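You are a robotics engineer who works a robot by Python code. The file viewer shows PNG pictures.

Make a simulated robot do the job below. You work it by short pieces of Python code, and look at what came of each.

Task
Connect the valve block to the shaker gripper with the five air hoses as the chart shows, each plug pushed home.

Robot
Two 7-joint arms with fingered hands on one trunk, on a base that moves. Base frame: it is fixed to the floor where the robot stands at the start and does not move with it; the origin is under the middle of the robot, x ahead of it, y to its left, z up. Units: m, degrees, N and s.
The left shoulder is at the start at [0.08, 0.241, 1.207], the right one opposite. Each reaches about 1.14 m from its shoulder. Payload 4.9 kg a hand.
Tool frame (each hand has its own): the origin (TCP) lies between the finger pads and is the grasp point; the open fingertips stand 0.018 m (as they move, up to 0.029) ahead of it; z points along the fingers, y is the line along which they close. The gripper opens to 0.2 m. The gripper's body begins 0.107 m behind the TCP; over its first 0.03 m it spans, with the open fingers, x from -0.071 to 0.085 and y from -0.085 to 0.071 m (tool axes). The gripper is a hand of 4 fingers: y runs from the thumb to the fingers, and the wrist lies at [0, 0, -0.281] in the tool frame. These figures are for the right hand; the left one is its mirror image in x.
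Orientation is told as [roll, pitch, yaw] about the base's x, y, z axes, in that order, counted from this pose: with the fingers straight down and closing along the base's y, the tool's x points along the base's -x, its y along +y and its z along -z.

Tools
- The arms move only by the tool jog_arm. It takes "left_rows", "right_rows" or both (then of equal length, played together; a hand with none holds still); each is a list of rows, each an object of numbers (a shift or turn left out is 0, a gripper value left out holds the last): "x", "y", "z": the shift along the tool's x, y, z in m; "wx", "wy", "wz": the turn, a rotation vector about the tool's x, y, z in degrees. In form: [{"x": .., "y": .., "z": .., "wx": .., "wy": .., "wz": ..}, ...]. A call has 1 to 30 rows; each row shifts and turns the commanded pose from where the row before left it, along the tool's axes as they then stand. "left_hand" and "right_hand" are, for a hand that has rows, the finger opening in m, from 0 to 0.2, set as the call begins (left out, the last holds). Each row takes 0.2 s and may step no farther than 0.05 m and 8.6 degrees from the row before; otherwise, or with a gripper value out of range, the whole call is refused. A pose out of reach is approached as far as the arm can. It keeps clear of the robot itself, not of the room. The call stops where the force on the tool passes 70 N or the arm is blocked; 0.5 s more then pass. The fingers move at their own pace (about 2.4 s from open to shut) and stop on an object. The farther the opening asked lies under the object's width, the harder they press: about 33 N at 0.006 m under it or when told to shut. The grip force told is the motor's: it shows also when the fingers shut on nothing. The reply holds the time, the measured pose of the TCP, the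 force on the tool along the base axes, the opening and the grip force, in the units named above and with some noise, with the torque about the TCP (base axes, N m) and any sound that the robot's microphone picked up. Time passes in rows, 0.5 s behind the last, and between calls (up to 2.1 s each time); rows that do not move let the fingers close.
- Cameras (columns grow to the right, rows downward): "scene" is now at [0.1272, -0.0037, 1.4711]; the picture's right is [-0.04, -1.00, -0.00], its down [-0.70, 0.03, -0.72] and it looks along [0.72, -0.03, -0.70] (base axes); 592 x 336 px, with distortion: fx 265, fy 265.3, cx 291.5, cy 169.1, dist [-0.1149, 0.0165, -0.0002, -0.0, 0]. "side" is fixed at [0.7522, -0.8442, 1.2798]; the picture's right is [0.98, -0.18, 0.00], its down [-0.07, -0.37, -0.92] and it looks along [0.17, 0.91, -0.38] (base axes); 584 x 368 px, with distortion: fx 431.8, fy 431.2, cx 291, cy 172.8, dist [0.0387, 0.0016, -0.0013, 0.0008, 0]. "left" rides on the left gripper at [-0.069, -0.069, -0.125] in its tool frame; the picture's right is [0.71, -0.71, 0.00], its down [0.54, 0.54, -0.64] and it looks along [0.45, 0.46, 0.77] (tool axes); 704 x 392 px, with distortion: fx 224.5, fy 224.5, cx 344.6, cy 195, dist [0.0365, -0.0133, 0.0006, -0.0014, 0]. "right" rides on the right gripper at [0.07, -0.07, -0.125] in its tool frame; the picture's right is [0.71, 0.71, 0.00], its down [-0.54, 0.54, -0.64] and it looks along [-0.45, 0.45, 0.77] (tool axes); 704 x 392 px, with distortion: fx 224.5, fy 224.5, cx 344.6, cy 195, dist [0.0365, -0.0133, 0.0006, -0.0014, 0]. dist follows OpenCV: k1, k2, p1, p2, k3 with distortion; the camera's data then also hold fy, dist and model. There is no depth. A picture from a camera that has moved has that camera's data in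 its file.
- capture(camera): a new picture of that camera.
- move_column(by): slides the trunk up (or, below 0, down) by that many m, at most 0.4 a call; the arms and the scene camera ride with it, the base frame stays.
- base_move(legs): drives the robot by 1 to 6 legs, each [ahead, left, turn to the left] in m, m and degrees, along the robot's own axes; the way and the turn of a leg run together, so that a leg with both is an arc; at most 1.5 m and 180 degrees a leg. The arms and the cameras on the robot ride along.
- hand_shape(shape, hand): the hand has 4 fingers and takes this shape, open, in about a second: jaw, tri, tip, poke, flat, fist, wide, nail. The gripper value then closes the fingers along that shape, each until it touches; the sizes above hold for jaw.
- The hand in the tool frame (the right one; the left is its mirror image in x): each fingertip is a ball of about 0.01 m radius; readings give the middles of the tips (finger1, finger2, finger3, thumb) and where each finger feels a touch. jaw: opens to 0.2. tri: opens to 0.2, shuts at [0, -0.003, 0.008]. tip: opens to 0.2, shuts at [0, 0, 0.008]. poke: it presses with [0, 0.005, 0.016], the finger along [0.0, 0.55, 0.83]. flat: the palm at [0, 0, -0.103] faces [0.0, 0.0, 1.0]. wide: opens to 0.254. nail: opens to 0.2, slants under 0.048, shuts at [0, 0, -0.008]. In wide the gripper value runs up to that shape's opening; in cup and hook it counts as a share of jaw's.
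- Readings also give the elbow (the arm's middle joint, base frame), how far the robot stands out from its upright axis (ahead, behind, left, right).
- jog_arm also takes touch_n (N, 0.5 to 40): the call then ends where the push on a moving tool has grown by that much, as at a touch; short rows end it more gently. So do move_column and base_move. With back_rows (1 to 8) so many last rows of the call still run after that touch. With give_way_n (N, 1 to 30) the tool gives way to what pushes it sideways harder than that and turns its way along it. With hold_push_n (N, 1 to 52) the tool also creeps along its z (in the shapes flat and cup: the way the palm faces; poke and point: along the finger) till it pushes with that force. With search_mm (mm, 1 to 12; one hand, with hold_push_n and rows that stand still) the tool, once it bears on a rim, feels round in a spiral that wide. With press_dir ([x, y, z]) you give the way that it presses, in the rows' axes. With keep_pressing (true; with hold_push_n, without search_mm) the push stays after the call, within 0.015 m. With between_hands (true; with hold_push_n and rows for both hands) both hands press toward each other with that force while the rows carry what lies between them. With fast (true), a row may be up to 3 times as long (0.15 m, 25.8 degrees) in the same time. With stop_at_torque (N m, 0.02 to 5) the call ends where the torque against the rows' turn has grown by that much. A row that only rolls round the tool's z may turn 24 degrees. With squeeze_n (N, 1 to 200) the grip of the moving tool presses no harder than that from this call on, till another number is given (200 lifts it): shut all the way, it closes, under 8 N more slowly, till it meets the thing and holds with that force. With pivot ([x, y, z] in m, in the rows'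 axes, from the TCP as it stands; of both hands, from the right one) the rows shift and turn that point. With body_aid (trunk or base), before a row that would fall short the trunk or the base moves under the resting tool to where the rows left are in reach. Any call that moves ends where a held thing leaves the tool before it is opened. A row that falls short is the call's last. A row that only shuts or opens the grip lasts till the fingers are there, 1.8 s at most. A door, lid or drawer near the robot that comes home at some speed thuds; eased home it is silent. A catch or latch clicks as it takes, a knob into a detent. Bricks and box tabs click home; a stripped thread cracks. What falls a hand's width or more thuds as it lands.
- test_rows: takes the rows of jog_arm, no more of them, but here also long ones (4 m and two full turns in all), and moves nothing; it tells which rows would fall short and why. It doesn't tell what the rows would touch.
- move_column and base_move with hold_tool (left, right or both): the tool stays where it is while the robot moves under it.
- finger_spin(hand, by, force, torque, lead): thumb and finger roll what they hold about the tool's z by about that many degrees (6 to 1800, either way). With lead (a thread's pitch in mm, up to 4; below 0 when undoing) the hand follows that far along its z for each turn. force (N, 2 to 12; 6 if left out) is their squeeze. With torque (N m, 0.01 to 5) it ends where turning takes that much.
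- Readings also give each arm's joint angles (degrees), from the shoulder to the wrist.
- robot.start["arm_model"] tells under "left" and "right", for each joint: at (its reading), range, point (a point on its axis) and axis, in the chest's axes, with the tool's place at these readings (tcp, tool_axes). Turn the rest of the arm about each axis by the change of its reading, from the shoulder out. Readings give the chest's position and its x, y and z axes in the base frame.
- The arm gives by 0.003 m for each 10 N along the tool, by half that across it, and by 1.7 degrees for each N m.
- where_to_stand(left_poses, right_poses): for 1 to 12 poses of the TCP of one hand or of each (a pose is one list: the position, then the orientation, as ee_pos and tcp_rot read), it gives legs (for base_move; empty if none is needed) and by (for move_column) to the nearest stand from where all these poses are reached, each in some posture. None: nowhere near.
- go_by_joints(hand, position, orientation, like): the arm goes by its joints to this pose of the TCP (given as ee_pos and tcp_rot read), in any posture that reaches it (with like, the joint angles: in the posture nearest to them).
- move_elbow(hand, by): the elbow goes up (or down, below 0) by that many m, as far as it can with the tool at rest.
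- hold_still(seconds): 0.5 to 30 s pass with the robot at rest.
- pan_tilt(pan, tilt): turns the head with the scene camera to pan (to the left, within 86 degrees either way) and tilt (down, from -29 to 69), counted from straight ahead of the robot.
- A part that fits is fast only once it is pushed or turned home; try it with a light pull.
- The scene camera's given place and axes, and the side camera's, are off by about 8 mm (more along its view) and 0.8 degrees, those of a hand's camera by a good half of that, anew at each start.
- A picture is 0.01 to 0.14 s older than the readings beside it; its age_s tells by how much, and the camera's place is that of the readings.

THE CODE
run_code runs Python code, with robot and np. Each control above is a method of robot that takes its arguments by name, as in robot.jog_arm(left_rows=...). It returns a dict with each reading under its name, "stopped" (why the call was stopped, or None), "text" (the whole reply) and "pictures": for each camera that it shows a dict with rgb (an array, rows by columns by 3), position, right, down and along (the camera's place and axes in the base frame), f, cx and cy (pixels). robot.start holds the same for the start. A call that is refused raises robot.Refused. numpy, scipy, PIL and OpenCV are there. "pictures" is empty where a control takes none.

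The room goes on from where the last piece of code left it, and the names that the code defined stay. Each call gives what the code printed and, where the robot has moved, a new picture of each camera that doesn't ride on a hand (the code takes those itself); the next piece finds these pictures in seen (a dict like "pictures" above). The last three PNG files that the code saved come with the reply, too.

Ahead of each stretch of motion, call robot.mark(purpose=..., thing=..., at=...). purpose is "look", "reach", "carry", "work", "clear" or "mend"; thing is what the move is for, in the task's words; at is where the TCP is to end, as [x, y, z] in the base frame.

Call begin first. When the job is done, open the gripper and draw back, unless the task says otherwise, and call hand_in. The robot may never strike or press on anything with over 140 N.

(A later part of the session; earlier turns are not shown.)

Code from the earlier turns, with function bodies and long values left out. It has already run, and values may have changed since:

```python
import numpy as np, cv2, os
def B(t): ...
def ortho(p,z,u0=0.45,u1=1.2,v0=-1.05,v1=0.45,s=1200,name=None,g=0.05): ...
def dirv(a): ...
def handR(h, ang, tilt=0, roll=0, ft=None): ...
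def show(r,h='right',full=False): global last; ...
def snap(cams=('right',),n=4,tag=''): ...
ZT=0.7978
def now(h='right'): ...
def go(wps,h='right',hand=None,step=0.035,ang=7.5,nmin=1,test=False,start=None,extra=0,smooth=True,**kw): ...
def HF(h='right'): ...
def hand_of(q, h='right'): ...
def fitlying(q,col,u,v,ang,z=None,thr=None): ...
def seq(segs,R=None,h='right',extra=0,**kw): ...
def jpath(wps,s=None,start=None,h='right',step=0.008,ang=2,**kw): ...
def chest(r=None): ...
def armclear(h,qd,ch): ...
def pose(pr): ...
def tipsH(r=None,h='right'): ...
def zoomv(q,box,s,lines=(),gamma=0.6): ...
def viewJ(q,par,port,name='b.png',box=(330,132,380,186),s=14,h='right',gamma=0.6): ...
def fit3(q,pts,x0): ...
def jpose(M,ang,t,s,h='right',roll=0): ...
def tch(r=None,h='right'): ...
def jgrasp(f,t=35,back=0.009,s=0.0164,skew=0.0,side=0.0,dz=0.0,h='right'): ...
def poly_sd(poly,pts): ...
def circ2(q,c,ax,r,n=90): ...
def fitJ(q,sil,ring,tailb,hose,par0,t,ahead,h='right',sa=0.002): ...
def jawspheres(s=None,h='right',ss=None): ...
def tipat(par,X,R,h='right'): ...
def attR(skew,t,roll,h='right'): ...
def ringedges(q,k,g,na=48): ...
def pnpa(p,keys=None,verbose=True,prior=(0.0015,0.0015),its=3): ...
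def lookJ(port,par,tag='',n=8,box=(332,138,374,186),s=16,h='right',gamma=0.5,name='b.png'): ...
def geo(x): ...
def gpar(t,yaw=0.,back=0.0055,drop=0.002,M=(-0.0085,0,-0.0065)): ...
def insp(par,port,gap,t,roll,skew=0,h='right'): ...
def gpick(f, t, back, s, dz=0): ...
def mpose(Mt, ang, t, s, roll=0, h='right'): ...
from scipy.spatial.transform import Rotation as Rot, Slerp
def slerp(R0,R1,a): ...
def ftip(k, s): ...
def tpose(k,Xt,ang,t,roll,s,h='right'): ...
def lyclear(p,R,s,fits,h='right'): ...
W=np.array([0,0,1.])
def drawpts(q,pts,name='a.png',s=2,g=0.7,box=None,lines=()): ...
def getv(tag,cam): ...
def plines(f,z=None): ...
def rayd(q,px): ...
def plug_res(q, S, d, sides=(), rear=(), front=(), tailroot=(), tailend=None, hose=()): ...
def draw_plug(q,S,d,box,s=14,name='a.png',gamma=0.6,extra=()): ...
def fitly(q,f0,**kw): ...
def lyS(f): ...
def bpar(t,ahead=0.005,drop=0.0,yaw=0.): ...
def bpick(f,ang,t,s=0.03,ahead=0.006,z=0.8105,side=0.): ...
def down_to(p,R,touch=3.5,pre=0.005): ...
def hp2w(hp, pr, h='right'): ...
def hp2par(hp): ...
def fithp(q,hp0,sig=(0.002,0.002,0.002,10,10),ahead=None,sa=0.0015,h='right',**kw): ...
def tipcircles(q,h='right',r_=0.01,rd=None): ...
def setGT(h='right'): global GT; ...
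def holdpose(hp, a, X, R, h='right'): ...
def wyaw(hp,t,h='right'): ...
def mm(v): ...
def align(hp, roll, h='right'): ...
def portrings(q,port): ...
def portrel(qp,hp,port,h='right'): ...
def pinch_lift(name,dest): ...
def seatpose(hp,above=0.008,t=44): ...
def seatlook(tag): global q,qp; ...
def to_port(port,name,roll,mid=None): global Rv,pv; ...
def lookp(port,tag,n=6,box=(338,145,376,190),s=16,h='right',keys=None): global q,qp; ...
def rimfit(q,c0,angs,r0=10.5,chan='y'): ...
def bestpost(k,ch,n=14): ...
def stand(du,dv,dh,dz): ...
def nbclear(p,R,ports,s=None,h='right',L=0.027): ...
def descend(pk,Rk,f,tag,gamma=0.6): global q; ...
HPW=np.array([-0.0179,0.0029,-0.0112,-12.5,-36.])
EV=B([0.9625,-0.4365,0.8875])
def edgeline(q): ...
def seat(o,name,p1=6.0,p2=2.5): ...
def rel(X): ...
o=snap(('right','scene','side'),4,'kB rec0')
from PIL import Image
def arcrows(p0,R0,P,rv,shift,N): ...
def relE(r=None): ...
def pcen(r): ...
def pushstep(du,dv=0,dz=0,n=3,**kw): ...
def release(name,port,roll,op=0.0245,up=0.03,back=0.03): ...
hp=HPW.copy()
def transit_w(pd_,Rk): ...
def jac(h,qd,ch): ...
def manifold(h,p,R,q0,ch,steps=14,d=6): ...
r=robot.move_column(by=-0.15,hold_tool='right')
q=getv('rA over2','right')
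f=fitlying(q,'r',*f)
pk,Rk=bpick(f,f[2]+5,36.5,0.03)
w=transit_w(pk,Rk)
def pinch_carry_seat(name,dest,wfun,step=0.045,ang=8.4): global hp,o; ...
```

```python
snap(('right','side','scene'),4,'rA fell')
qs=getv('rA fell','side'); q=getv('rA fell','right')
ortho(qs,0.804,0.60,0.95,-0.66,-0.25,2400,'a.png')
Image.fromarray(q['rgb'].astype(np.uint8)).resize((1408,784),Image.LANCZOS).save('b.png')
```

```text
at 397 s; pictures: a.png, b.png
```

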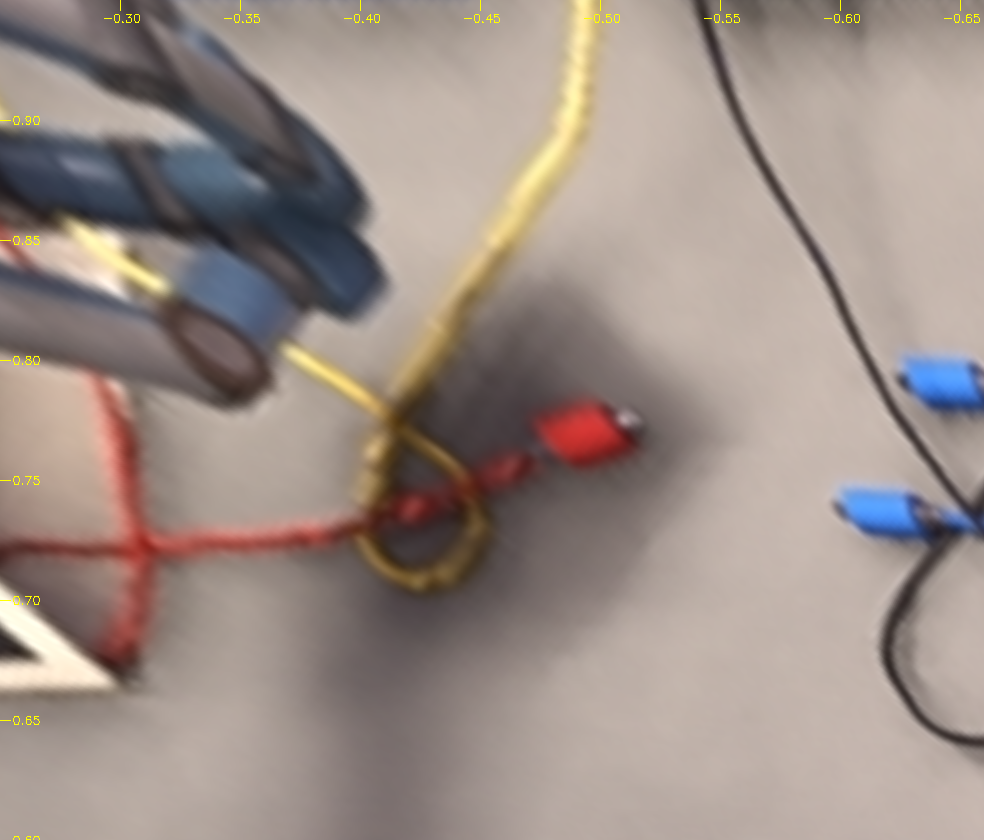

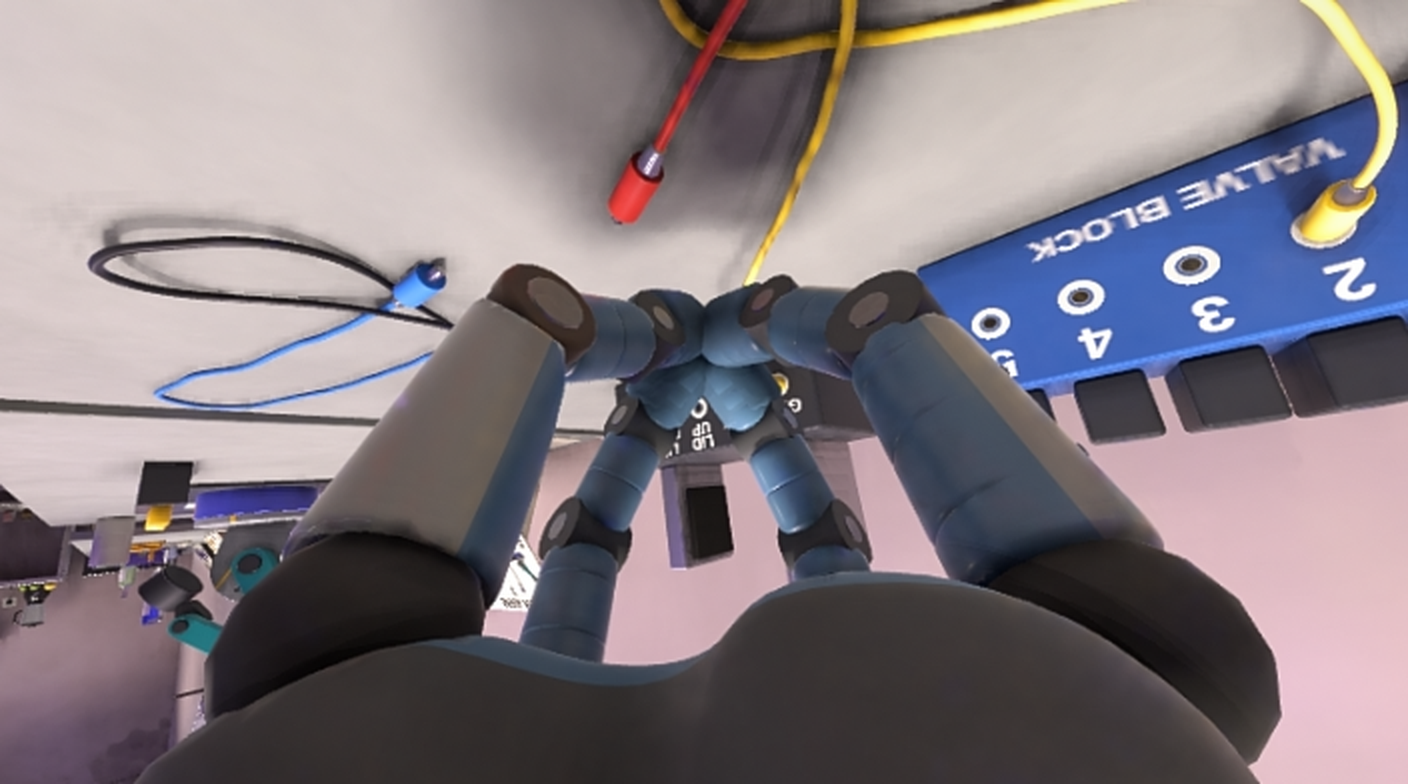

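```python
tg=['rB down','rB pinched','rB lifted','V1 pre','rB down2','rB pinched2','rB lifted3','rB down3','rB pinched3','rB lifted4','rB lifted5','V1 pre2','V1 3mm','nail down','nail closed','nail lifted','idle test','pivot mid']
ims=[]
for t_ in tg:
    x=getv(t_,'right'); rd=x['read']; p_,R_=hand_of(x,'right')
    tp=np.array(rd['right_fingertips']); tc_=rd.get('right_touch')
    zz=[None if (c is None or isinstance(c,str)) else round((p_+R_@np.array(c))[2]*1000-ZT*1000,1) for c in (tc_ or [])]
    print(t_,rd['time_s'],'op',rd['right_opening'],'F',rd['right_gripper_force'],'tilt %.0f'%np.degrees(np.arccos(-R_[2,2])),np.round(tp[[0,3]]*1000,1).tolist(),tc_ and [None if c is None else np.round(np.array(c)*1000,1).tolist() for c in tc_],zz,'Fz',rd['right_force'][2])
    ims.append(zoomv(x,(326,125,382,181),5))
Image.fromarray(np.vstack([np.hstack(ims[i:i+6]) for i in (0,6,12)])).save('a.png')
```

```text
rB down 221.2 op 0.0292 F 0.0 tilt 45 [[24.5, -0.2, 8.2], [-0.5, -23.9, 7.7]] [None, None, None, [6.5, -25.2, 18.5]] [None, None, None, np.float64(2.9)] Fz 1.7
rB pinched 222.7 op 0.0143 F 11.1 tilt 45 [[18.1, 2.8, 6.3], [0.2, -16.3, 6.0]] [[12.3, -0.3, 6.9], None, None, [3.0, -11.3, 7.5]] [np.float64(15.9), None, None, np.float64(14.6)] Fz -0.1
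rB lifted 224.1 op 0.0119 F 7.6 tilt 45 [[17.6, 2.4, 7.2], [-0.2, -18.1, 6.5]] [[13.2, 0.6, 7.9], None, None, [2.7, -12.0, 9.0]] [np.float64(56.9), None, None, np.float64(55.1)] Fz 0.6
V1 pre 228.2 op 0.0048 F 9.9 tilt 54 [[11.8, -1.3, 9.5], [-0.1, -18.9, 7.7]] None [] Fz 0.2
rB down2 237.9 op 0.0298 F 0.1 tilt 45 [[24.6, -0.4, 8.4], [-0.1, -24.0, 8.6]] [None, None, None, [6.6, -25.2, 18.8]] [None, None, None, np.float64(3.9)] Fz 2.7
rB pinched2 239.6 op 0.0222 F 15.7 tilt 45 [[15.5, 4.8, 4.5], [-0.3, -15.3, 5.3]] [[11.3, 1.1, 7.1], None, None, [4.0, -10.2, 7.2]] [np.float64(16.1), None, None, np.float64(14.0)] Fz 3.4
rB lifted3 241.5 op 0.0192 F 0.0 tilt 45 [[18.9, 0.0, 7.6], [-0.1, -18.9, 7.9]] None [] Fz -0.1
rB down3 243.9 op 0.0305 F 0.0 tilt 35 [[25.2, 0.1, 7.6], [-0.7, -23.7, 8.6]] [None, None, None, [5.3, -25.1, 18.5]] [None, None, None, np.float64(3.4)] Fz 1.9
rB pinched3 245.5 op 0.023 F 4.2 tilt 35 [[18.8, 5.8, 5.1], [-0.1, -15.5, 4.2]] [[15.3, -1.7, 6.5], None, None, [5.4, -13.2, 11.4]] [np.float64(12.4), None, None, np.float64(7.7)] Fz 10.5
rB lifted4 247.2 op 0.0208 F 8.4 tilt 35 [[16.9, 3.8, 6.2], [-0.1, -17.1, 7.0]] [[13.6, -1.0, 7.4], None, None, [4.8, -11.7, 9.6]] [np.float64(20.9), None, None, np.float64(18.3)] Fz 0.2
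rB lifted5 250.2 op 0.0208 F 8.3 tilt 35 [[16.3, 3.5, 6.3], [0.1, -16.8, 6.7]] [[13.4, -1.3, 8.3], None, None, [4.7, -11.8, 9.0]] [np.float64(19.9), None, None, np.float64(18.6)] Fz -0.2
V1 pre2 253.6 op 0.0197 F 8.1 tilt 56 [[16.2, 5.6, 6.1], [-0.1, -15.8, 6.9]] [[11.8, 0.3, 6.7], None, None, [4.8, -11.6, 9.4]] [np.float64(62.5), None, None, np.float64(50.9)] Fz 1.3
V1 3mm 254.5 op 0.0197 F 7.7 tilt 56 [[16.2, 5.6, 6.1], [-0.1, -15.8, 6.9]] [[11.9, -0.6, 6.9], None, None, [4.8, -11.0, 8.9]] [np.float64(62.0), None, None, np.float64(52.1)] Fz -0.4
nail down 100.0 op 0.0225 F 0.1 tilt 0 [[145.9, -1.2, -11.9], [-0.1, -20.9, -8.0]] [None, [-0.2, 21.0, 1.0], None, None] [None, np.float64(3.4), None, None] Fz 0.3
nail closed 101.2 op 0.0091 F 4.1 tilt 0 [[138.1, -0.5, -6.8], [0.2, -13.7, -8.1]] [[137.7, -0.6, 1.8], [1.3, 6.6, -6.0], [-137.8, 0.0, 2.9], [0.2, -6.4, -5.5]] [np.float64(3.9), np.float64(11.7), np.float64(2.8), np.float64(11.2)] Fz 1.1
nail lifted 102.5 op 0.0071 F 3.7 tilt 5 [[126.7, -0.5, -0.3], [0.0, -14.3, -7.5]] [None, [1.1, 7.3, -6.2], None, [0.3, -6.1, -6.7]] [None, np.float64(58.0), None, np.float64(58.7)] Fz -0.8
idle test 110.4 op 0.0071 F 4.1 tilt 17 [[149.6, 0.0, -17.1], [0.0, -14.3, -7.5]] [[152.2, -0.4, -9.9], [1.2, 6.8, -6.3], None, [-0.1, -6.9, -6.6]] [np.float64(3.5), np.float64(43.7), None, np.float64(44.4)] Fz 8.5
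pivot mid 112.2 op 0.0071 F 4.0 tilt 14 [[148.1, -0.3, -14.8], [0.0, -14.3, -7.5]] [[149.5, 0.5, -7.7], [0.5, 7.2, -6.5], None, [0.6, -6.0, -5.5]] [np.float64(2.7), np.float64(38.7), None, np.float64(37.8)] Fz 7.8
at 397 s; pictures: a.png
```

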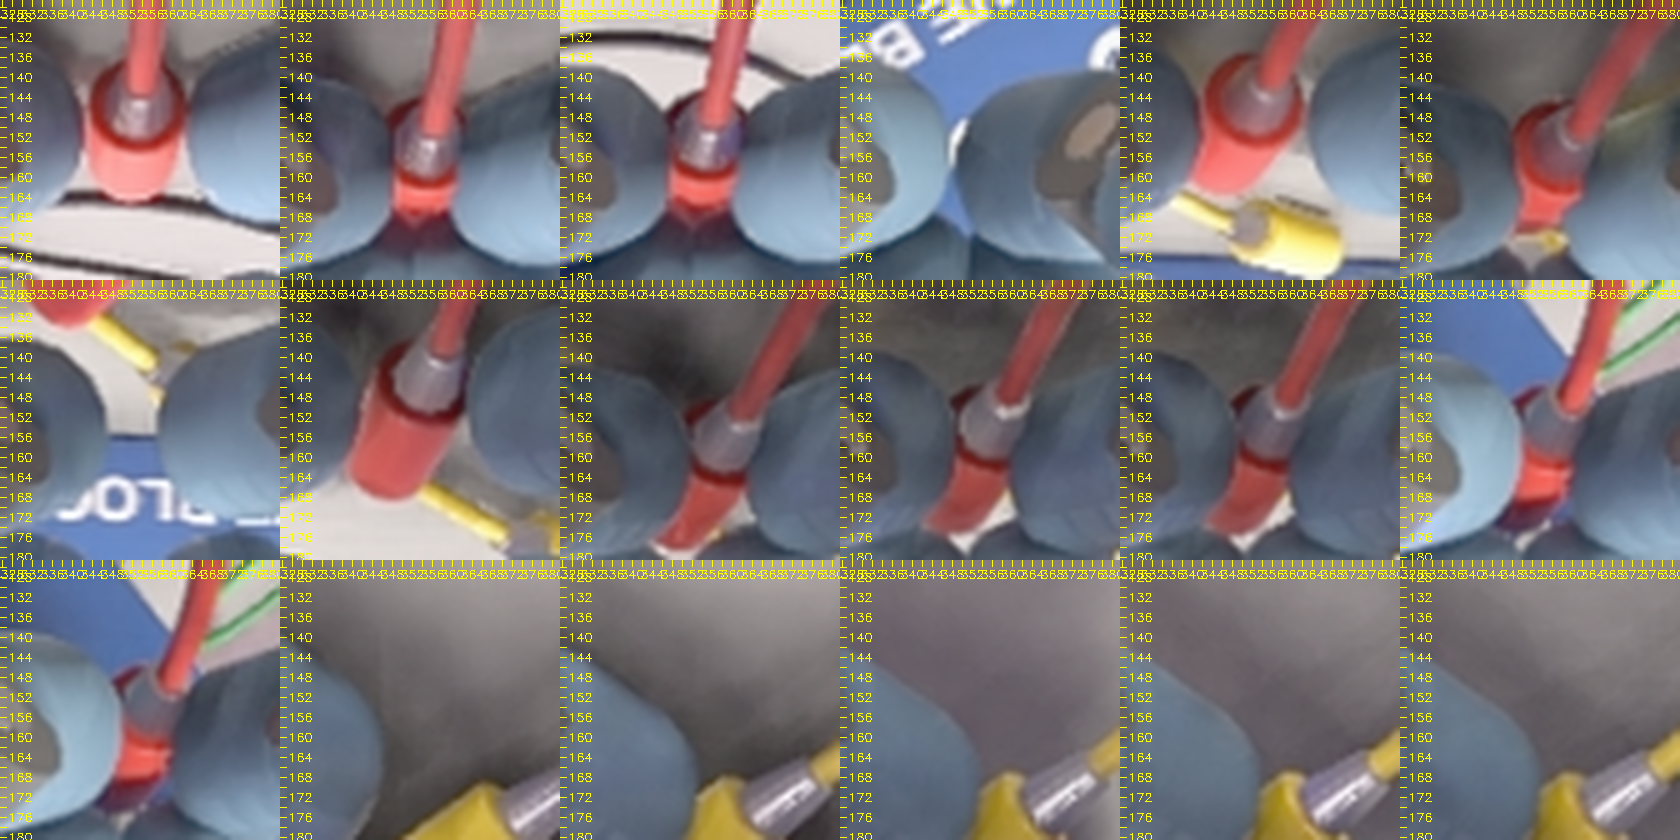

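```python
import linecache
qp=pnpa(q,keys=['V3','V4','V5'])[0]
f=fitlying(q,'r',0.77,-0.495,-66); f2=fitlying(qp,'r',0.77,-0.495,-66); print(f,f2,fitlying(qs,'r',0.77,-0.495,-66))
pk,Rk=bpick(f,f[2]+7,35,0.03)
w=[(pk+0.016*W,Rk)]
print(jpath(w+[(pk,Rk)],0.03)); go(w+[(pk-0.008*W,Rk)],test=True)
robot.mark(purpose='mend',thing='dropped red hose plug',at=pk.tolist())
r=go(w,hand=0.03,step=0.02,ang=6)
snap(['right'],3,'rA over3'); q=getv('rA over3','right')
f=fitlying(q,'r',*f); print(f)
draw_plug(q,*lyS(f),(320,100,385,170),s=10)
```

```text
arcs {'V3': 48, 'V4': 48, 'V5': 48} shift [ 2.2  2.4 -3.1] [-0.01 -0.   -0.09] rms mm 0.09 radii 9.14 4.97
(np.float64(0.7706922151760093), np.float64(-0.49546709568614716), np.float64(-68.39577608794536)) (np.float64(0.7698997387142169), np.float64(-0.4978426083838801), np.float64(-68.34305689774156)) (np.float64(0.7679953189133718), np.float64(-0.4942938944918771), np.float64(-71.5751293518306))
[(-7.5, 'table', 'LL2', 1.0), (33.1, 'chart', 'cam', 1.0), (68.3, 'foot', 'cam', 1.0), (99.3, 'gusset-0.2', 'wristball', 1.0), (108.5, 'plugG1', 'UL1', 1.0)]
5 every row is in reach
right fingertips at the last pose, as now bent (base frame): [[0.913, -0.059, 0.809], [0.924, -0.066, 0.818], [0.916, -0.078, 0.818], [0.905, -0.072, 0.808]]
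t 398.9 stop None | T [ 0.771  -0.4941  0.8416] rpy [26.2, -24.1, -83.5] F [ 0.6  1.1 -0.4] M [ 0.   -0.01  0.01] open 0.0306 grip 0.2 q [88.7, -37.3, -81.2, 92.2, -67.2, -67.4, 16.7] elb [ 0.28 -0.33  1.13] {"right joints allow a turn about the tool's z of": [160.0, -200.0]}
 settled [ 0.7701 -0.4942  0.8415] err [-0.1 -1.5 -1.2] [-0.05  0.24  0.  ]
(np.float64(0.7693877224008199), np.float64(-0.4935716774317524), np.float64(-68.59840552213053))
at 399 s; pictures: scene, side, a.png
```

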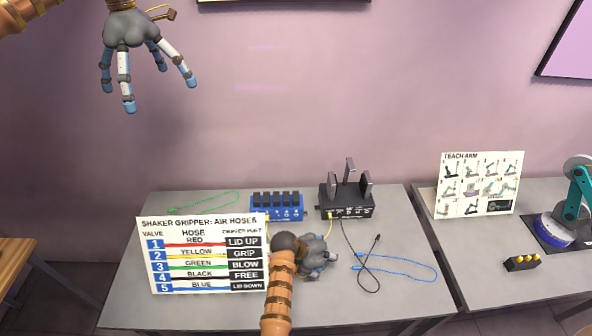

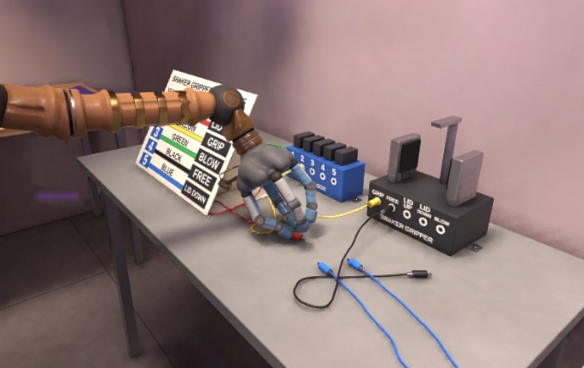

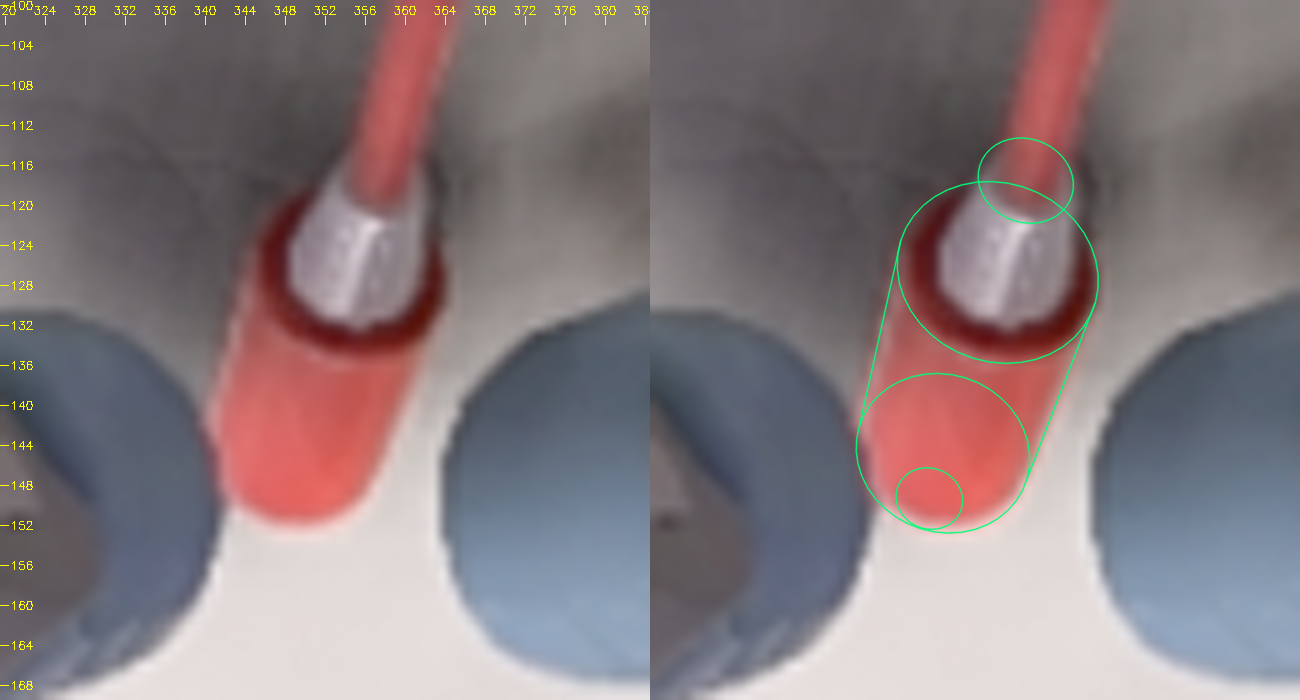

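```python
pk,Rk=bpick(f,f[2]+7.5,35,0.03)
descend(pk,Rk,f,'rA down3')
```

```text
t 399.6 stop None | T [ 0.7692 -0.4894  0.8336] rpy [26.7, -24.1, -83.9] F [-0.5 -0.1 -0.7] M [-0.02  0.01 -0.02] open 0.0306 grip 0.1 q [88.1, -36.9, -80.9, 91.2, -67.4, -66.7, 18.3] elb [ 0.28 -0.33  1.13] {"right joints allow a turn about the tool's z of": [160.0, -200.0]}
 settled [ 0.7694 -0.4895  0.8336] err [ 0.6  1.3 -0.6] [-0.13 -0.32 -0.17]
t 401.2 T [ 0.7689 -0.4911  0.8285] [26.7, -24.0, -83.6] F [0.6 0.2 2.1] M [-0.05  0.03  0.  ] open 0.0311 grip 0.1 stop stopped in row 6 (right hand): the force on the tool changed by as much as was asked; the commanded pose now lies on the row's line, as far along as the tool got heard None
   touch [None, None, None, [6.3, -24.8, 18.9]] tips [[25.2, -0.1, 8.3], [0.5, 25.0, 7.5], [-25.0, 0.6, 7.8], [0.2, -24.3, 6.8]]
[[-17.9, 17.7, -8.3], [17.3, 18.0, -7.5], [18.1, -17.3, -7.8], [-17.3, -17.0, -6.8]] [None, None, None, [-22.0, -13.1, -18.9]]
at 401 s; pictures: scene, side, a.png
```

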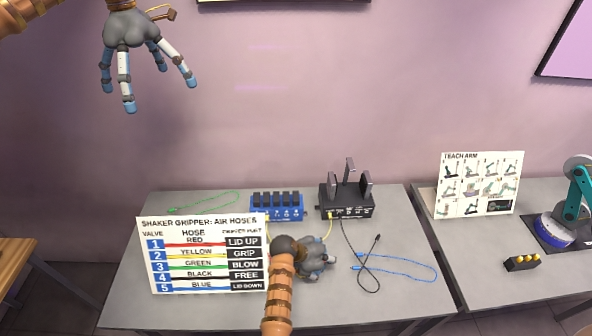

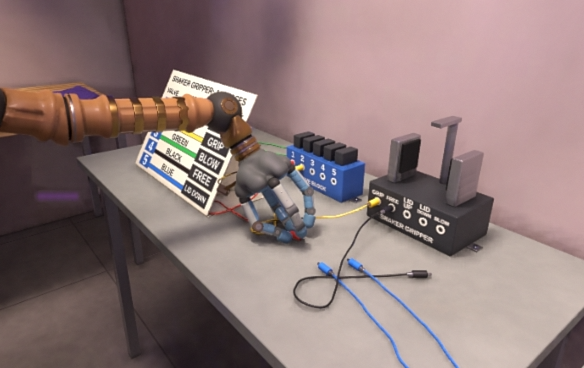

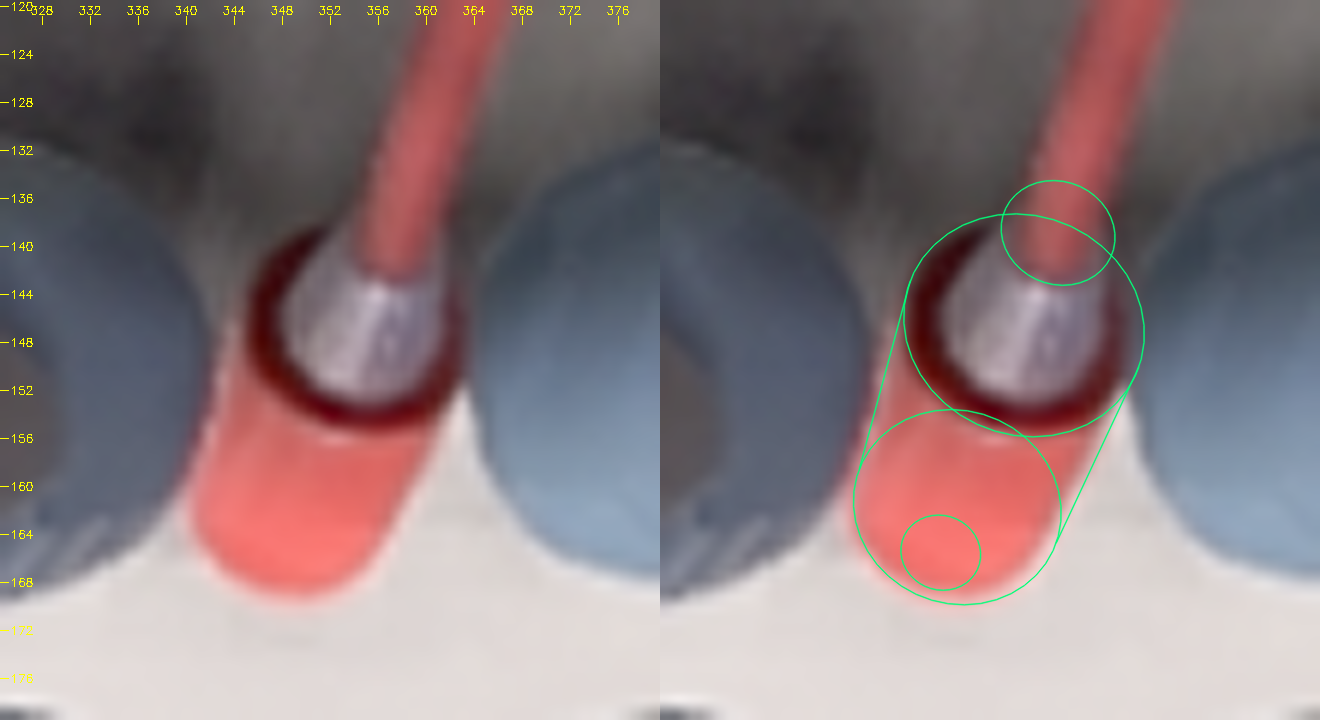

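```python
def pinch2(name,dest,fwd=0.0,yaw=None,side=0.0):
    if abs(fwd)>0.0008 or abs(side)>0.0008:
        seq([(mm(fwd*dirv(yaw)+side*dirv(yaw+90)+0.0003*W),1)])
        snap(['right'],1,name+' nudged'); a=zoomv(getv(name+' nudged','right'),(326,125,382,181),9)
    else: a=None
    r=seq([((0,0,-6),1),((0,0,-4.5),1)],right_hand=0.016,squeeze_n=18,extra=4)
    print(np.round(tipsH(),1).tolist(),tch())
    robot.mark(purpose='carry',thing=name+' hose plug to '+dest,at=(now('right')[0]+0.02*W).tolist())
    r=seq([((0,0,6),3),((0,0,12),3)])
    print(np.round(tipsH(),1).tolist(),tch())
    snap(['right'],2,name+' lifted'); b=zoomv(getv(name+' lifted','right'),(326,125,382,181),9)
    c=zoomv(getv('rB lifted4','right'),(326,125,382,181),9)
    Image.fromarray(np.hstack([x for x in (a,b,c) if x is not None])).save('a.png')
    return r
r=pinch2('red','the LID UP port',fwd=0.003,yaw=f[2])
```

```text
t 401.8 T [ 0.77   -0.4933  0.8291] [26.6, -24.0, -83.6] F [-0.8  0.1  3.8] M [ 0.    0.11 -0.02] open 0.0301 grip 0.1 stop None heard None
   touch [None, None, None, [5.6, -25.8, 18.9]] tips [[25.2, -0.1, 8.3], [0.5, 25.0, 7.5], [-25.0, 0.6, 7.8], [-0.7, -24.1, 7.4]]
t 403.4 T [ 0.7701 -0.4934  0.8194] [26.6, -23.7, -83.6] F [-2.4  0.3 12.4] M [ 0.06  0.06 -0.01] open 0.0241 grip 5.1 stop None heard None
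   touch [[14.0, 0.0, 5.9], None, None, [4.6, -11.5, 11.3]] tips [[18.5, 7.2, 5.7], [-0.4, 13.6, 3.6], [-14.1, -0.3, 3.8], [0.2, -14.4, 4.1]]
[[-8.0, 18.2, -5.7], [9.9, 9.3, -3.6], [9.8, -10.2, -3.8], [-10.3, -10.0, -4.1]] [[-9.9, 9.9, -5.9], None, None, [-11.4, -4.9, -11.3]]
t 405.0 T [ 0.7698 -0.4938  0.8348] [26.4, -23.7, -83.7] F [-0.   0.8 -0.6] M [-0.   -0.01 -0.06] open 0.0216 grip 7.9 stop None heard None
   touch [[13.7, -2.5, 8.0], None, None, [4.8, -12.2, 9.0]] tips [[16.5, 3.4, 5.9], [0.4, 10.9, 2.7], [-12.1, -0.8, 3.2], [0.2, -17.1, 5.9]]
[[-9.3, 14.1, -5.9], [7.4, 8.0, -2.7], [8.0, -9.1, -3.2], [-12.2, -12.0, -5.9]] [[-11.5, 7.9, -8.0], None, None, [-12.0, -5.2, -9.0]]
at 405 s; pictures: scene, side, a.png
```

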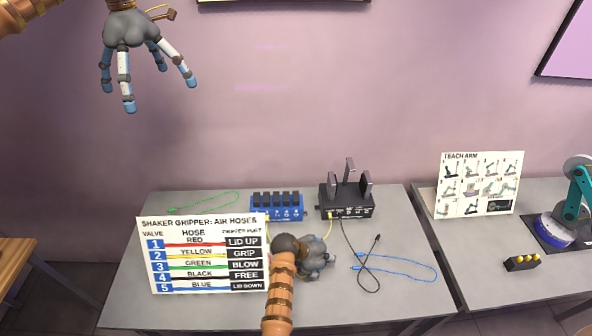

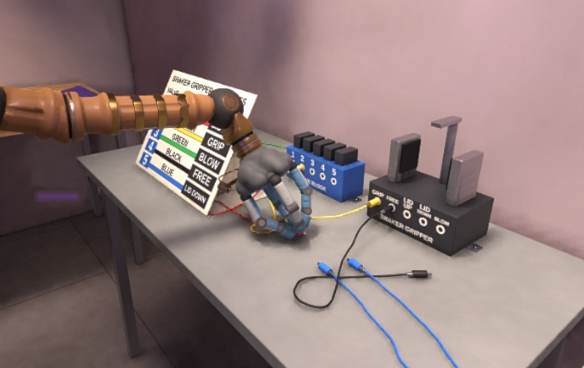

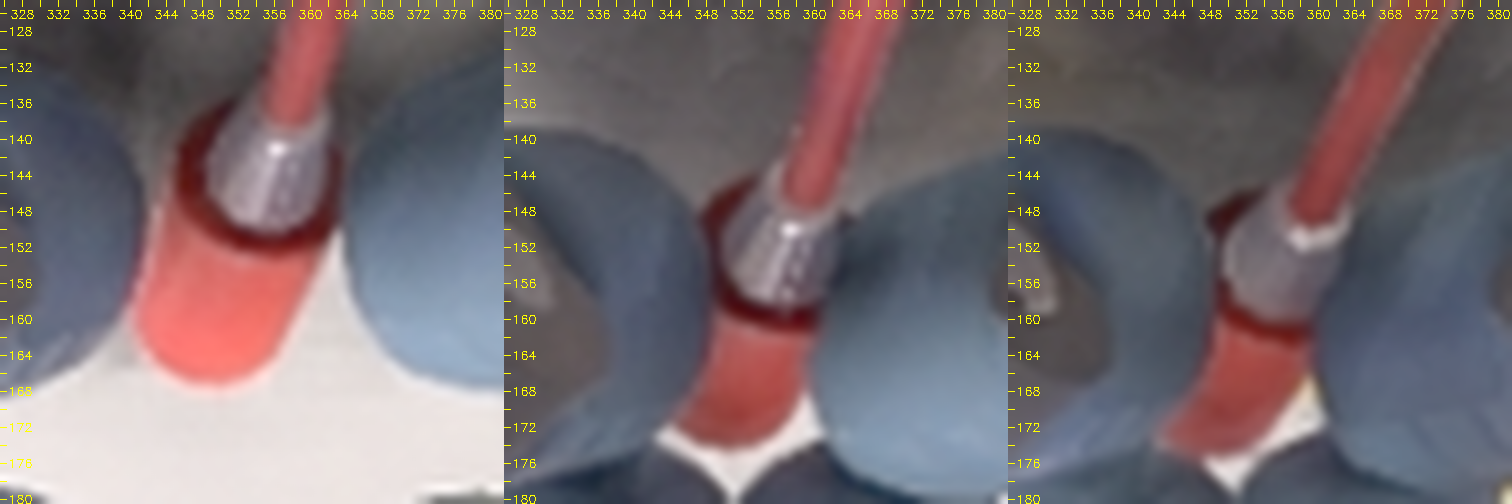

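```python
def carry_seat(name,dest,w,step=0.035,ang=8.0):
    global o
    robot.mark(purpose='carry',thing=name+' hose plug to '+dest,at=w[-1][0].tolist())
    r=go(w,step=step,ang=ang)
    print(np.round(tipsH(),1).tolist(),tch())
    if r['stopped'] or r['right_gripper_force']<2: print('LOST?'); return False
    o=seatlook(name+' seat pre')
    if abs(o[2])>0.008 or not 0<o[1]<0.016 or abs(o[0]-0.971)>0.008: print('ODD'); return False
    ok=seat(o,name)
    snap(['right'],2,name+' seated')
    Image.fromarray(zoomv(getv(name+' seated','right'),(325,125,385,190),12)).save('b.png')
    return ok
hp=HPW.copy(); hp[3]=-10.5; E0=EV; ps,Rs_=seatpose(hp,above=0.007)
w=[(B([0.795,-0.488,0.866]),handR('right',-47,37)),(B([0.890,-0.474,0.910]),attR(-4,42,28)),(ps,Rs_)]
print(jpath(w,None))
ok=carry_seat('red','the LID UP port',w)
```

```text
[(11.7, 'valve', 'LR2', 1.0), (13.1, 'jawL', 'UR0', 1.0), (14.5, 'sol5', 'LL2', 1.0), (16.6, 'table', 'LR2', 0.02), (21.0, 'base', 'UR1', 1.0)]
t 406.9 stop stopped in row 4 (right hand): the held thing left the tool; the commanded pose is now the measured one | T [ 0.7986 -0.4831  0.8671] rpy [28.6, -23.8, -69.2] F [1.1 0.9 0.6] M [-0.04  0.01 -0.02] open 0.0163 grip 0.1 q [81.9, -21.7, -90.6, 98.1, -50.1, -74.0, 9.4] elb [ 0.26 -0.43  1.07] {"right joints allow a turn about the tool's z of": [190.0, -190.0], 'stopped in row 4 (right hand)': 'the held thing left the tool; the commanded pose is now the measured one'}
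 settled [ 0.7971 -0.4844  0.8668] err [-174.   -25.7  -45.7] [-37.6   27.64 -48.51]
[[-12.9, 13.4, -6.7], [12.5, 13.5, -7.7], [12.4, -11.5, -8.1], [-12.7, -12.7, -8.3]] []
LOST?
at 407 s; pictures: scene, side
```

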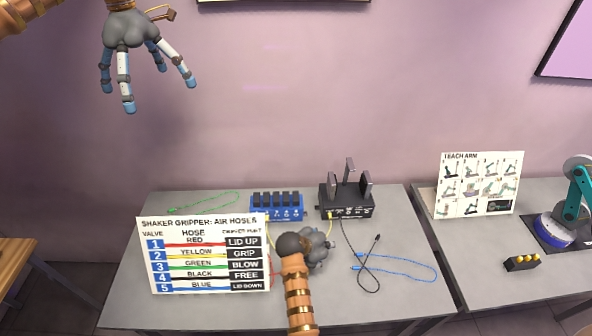

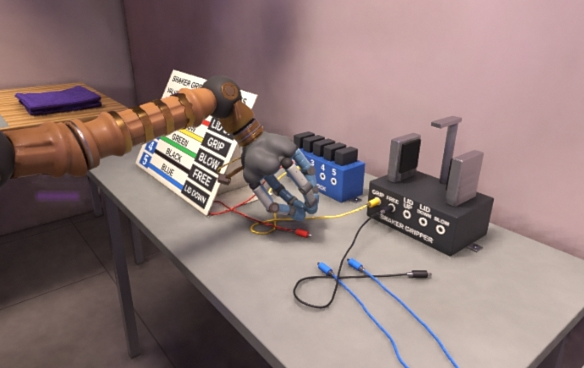

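```python
snap(('right','side','scene'),4,'rA fell2')
qs=getv('rA fell2','side'); q=getv('rA fell2','right')
ortho(qs,0.804,0.60,0.95,-0.66,-0.20,2400,'a.png')
Image.fromarray(q['rgb'].astype(np.uint8)).resize((1408,784),Image.LANCZOS).save('b.png')
Image.fromarray(zoomv(qs,(195,170,335,260),9,gamma=0.8)).save('c.png')
print(r['text'])
```

```text
time_s: 405.0
left_ee_pos: [0.8251, 0.4259, 1.4576]
left_tcp_rot: [0.0, 0.2, 28.6]
left_force: [0.6, 0.0, -0.2]
left_moment: [-0.02, 0.0, -0.02]
left_opening: 0.1999
left_gripper_force: 0.0
left_shape: jaw
left_fingertips: [[-0.1101, 0.0001, 0.0074], [-0.0005, 0.1102, 0.0073], [0.1102, -0.0002, 0.0078], [0.0007, -0.1093, 0.0078]]
left_joint angles: [45.9, 106.4, -78.1, 76.0, -76.6, 105.0, -56.4]
left_elbow: [0.4246, 0.4148, 1.6252]
right_ee_pos: [0.912, -0.0683, 0.8348]
right_tcp_rot: [26.4, -23.7, -83.7]
right_force: [-0.4, 0.7, -0.6]
right_moment: [0.0, -0.01, -0.06]
right_opening: 0.0216
right_gripper_force: 7.9
right_shape: jaw
right_fingertips: [[0.0165, 0.0034, 0.0059], [0.0004, 0.0109, 0.0027], [-0.0121, -0.0008, 0.0032], [0.0002, -0.0171, 0.0059]]
right_touch: [[0.0137, -0.0025, 0.008], -, -, [0.0048, -0.0122, 0.009]]
right_joint angles: [88.2, -36.8, -80.7, 91.8, -66.6, -66.8, 17.3]
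right_elbow: [0.4001, -0.1619, 1.1323]
right joints allow a turn about the tool's z of: [160.0, -200.0]
trunk travel left (down, up): [-0.51, 0.33]
robot x, y, heading: [0.314, -0.2329, 28.6]
stands out: [0.885, 0.3, 0.601, 0.33]
chest position: [0.3189, -0.2297, 1.4913]
chest axes: [[0.878, 0.4786, -0.0041], [-0.4786, 0.878, -0.0023], [0.0025, 0.004, 1.0]]
head pan, tilt: [-2.1, 43.8]
at 407 s; pictures: a.png, b.png, c.png
```

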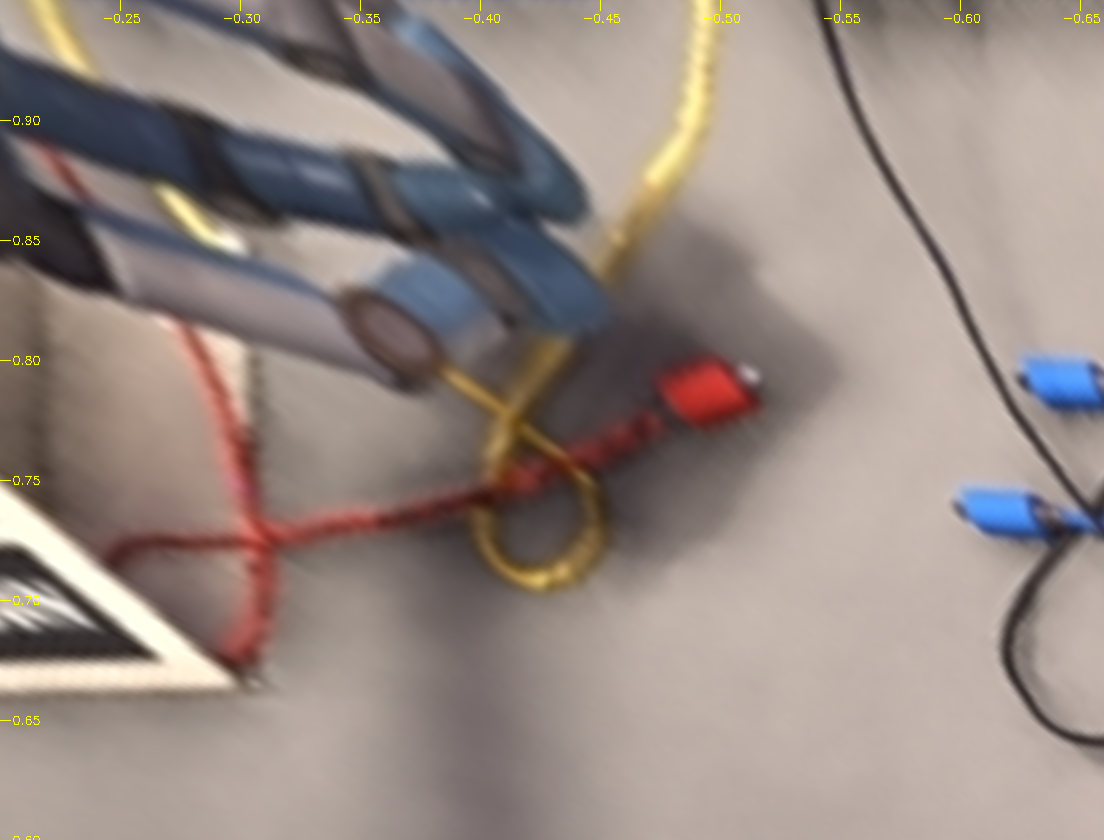

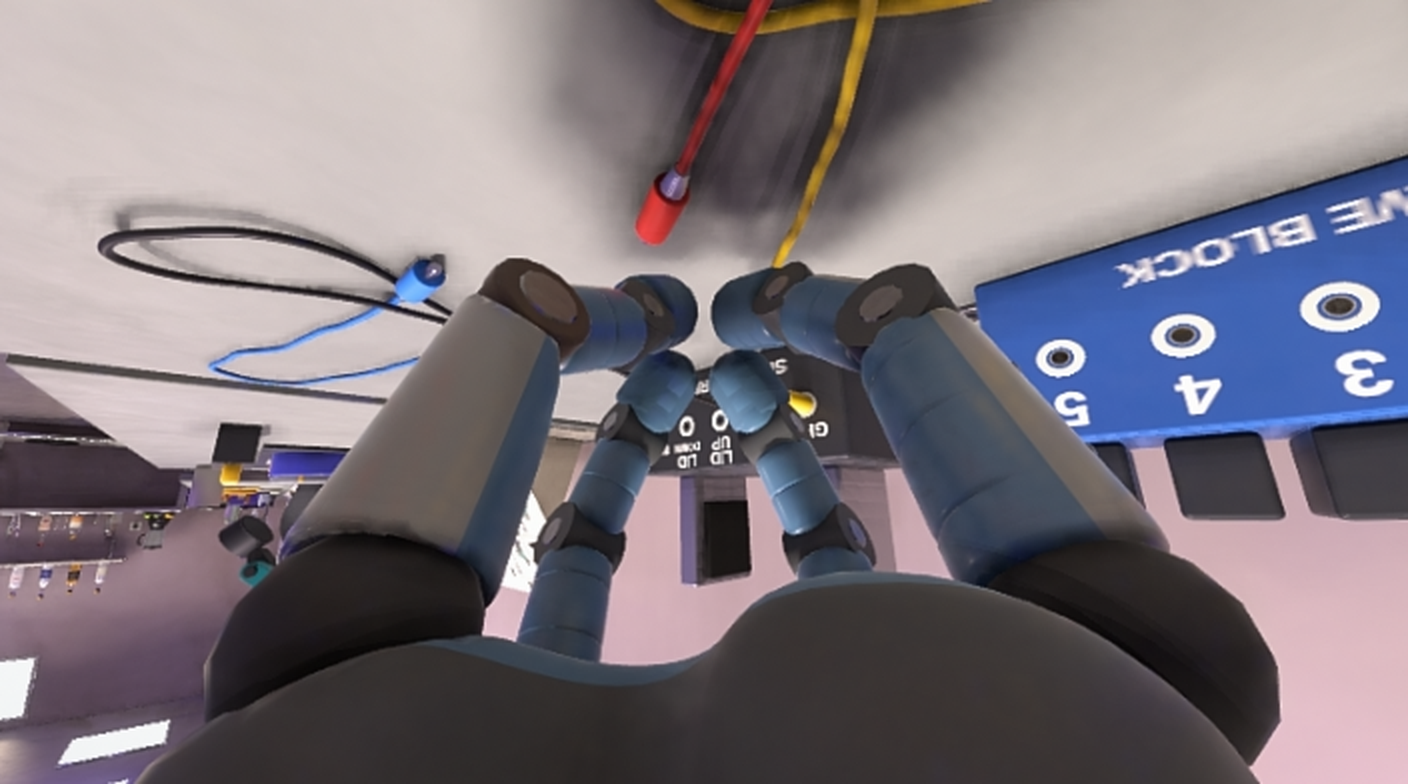

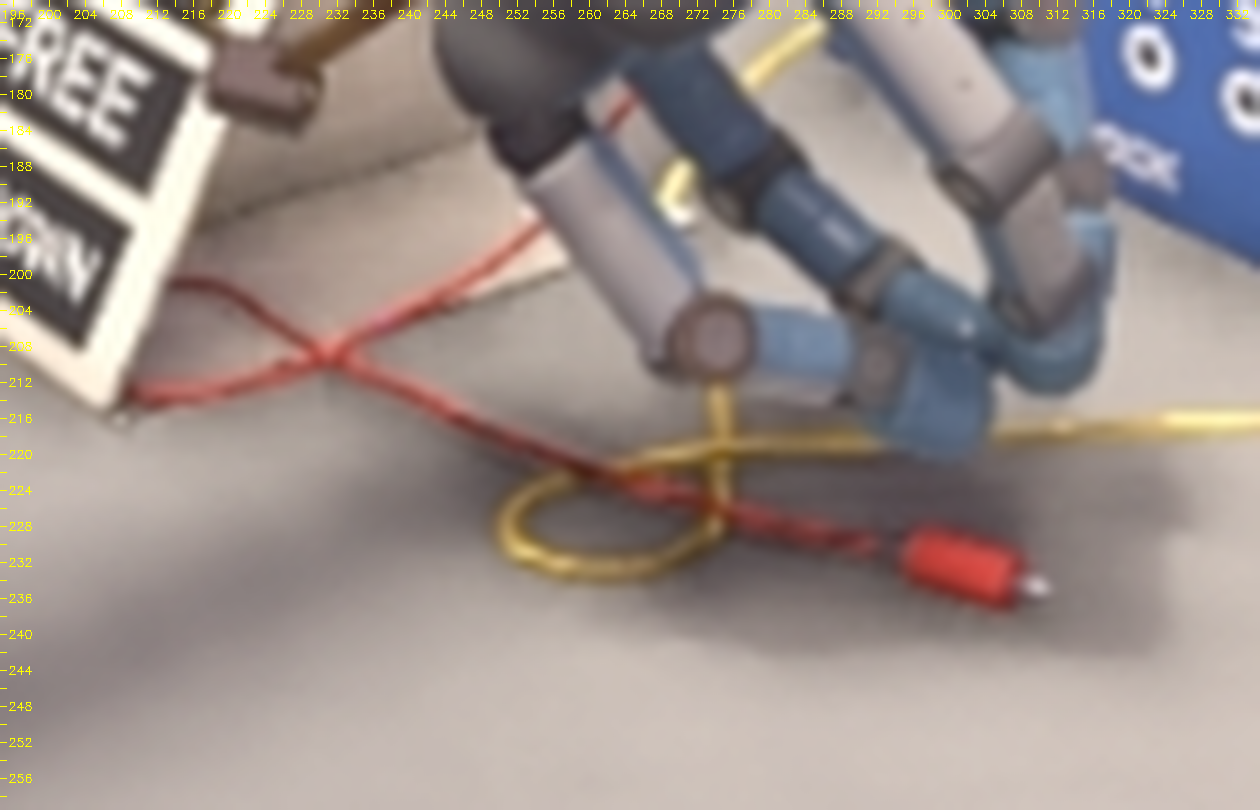

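```python
def bpick2(f,skew=9,t=35,roll=-3,s=0.03,ahead=0.0068,side=0.0):
    p,R=bpick(f,f[2]+skew,t,s,ahead=ahead,side=side)
    M=p+R@HF('right')@np.array([-(s/2+0.0093)/np.sqrt(2),0,-0.0078])
    Q=Rot.from_rotvec(dirv(f[2]+skew)*np.radians(roll)).as_matrix()
    return M+Q@(p-M),Q@R
f=fitlying(q,'r',0.788,-0.496,-62); print(f)
pk,Rk=bpick2(f)
robot.mark(purpose='mend',thing='dropped red hose plug',at=pk.tolist())
r=go([(pk+0.014*W,Rk)],hand=0.03,step=0.02,ang=6)
snap(['right'],3,'rA over4'); q=getv('rA over4','right')
f=fitlying(q,'r',*f); print(f)
pk,Rk=bpick2(f)
descend(pk,Rk,f,'rA down4')
```

```text
(np.float64(0.7859686225909214), np.float64(-0.4950147334743814), np.float64(-66.6769807421676))
t 408.0 stop None | T [ 0.788  -0.4917  0.841 ] rpy [24.2, -26.1, -79.2] F [-0.3  0.6  0.4] M [ 0.01  0.03 -0.01] open 0.0298 grip 0.1 q [92.3, -28.0, -94.4, 89.4, -59.9, -76.6, 17.7] elb [ 0.3  -0.39  1.1 ] {"right joints allow a turn about the tool's z of": [160.0, -200.0]}
 settled [ 0.7869 -0.4921  0.8426] err [0.4 0.4 1.9] [ 0.06 -0.08 -0.32]
(np.float64(0.7871862246537695), np.float64(-0.4963980625202925), np.float64(-66.92173245005053))
t 408.9 stop None | T [ 0.7886 -0.4965  0.8329] rpy [24.2, -26.2, -79.2] F [-0.6  0.6 -0.2] M [ 0.03 -0.01 -0.01] open 0.0298 grip 0.1 q [92.7, -27.7, -94.3, 88.3, -59.8, -75.7, 18.2] elb [ 0.3  -0.39  1.1 ] {"right joints allow a turn about the tool's z of": [160.0, -200.0]}
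 settled [ 0.7886 -0.4962  0.8332] err [ 0.9 -2.4 -1. ] [ 0.11 -0.09  0.  ]
t 410.5 T [ 0.7867 -0.493   0.8275] [24.2, -26.1, -79.2] F [-0.1 -0.2  0.8] M [-0.02  0.01 -0.02] open 0.0299 grip 0.0 stop stopped in row 6 (right hand): the force on the tool changed by as much as was asked; the commanded pose now lies on the row's line, as far along as the tool got heard None
   touch [None, None, None, [6.0, -26.6, 19.6]] tips [[23.9, -0.1, 8.3], [-0.3, 23.6, 8.1], [-25.6, -0.6, 7.7], [-0.6, -23.4, 8.4]]
[[-17.0, 16.8, -8.3], [16.9, 16.5, -8.1], [17.7, -18.5, -7.7], [-16.1, -17.0, -8.4]] [None, None, None, [-23.1, -14.6, -19.6]]
at 411 s; pictures: scene, side, a.png
```

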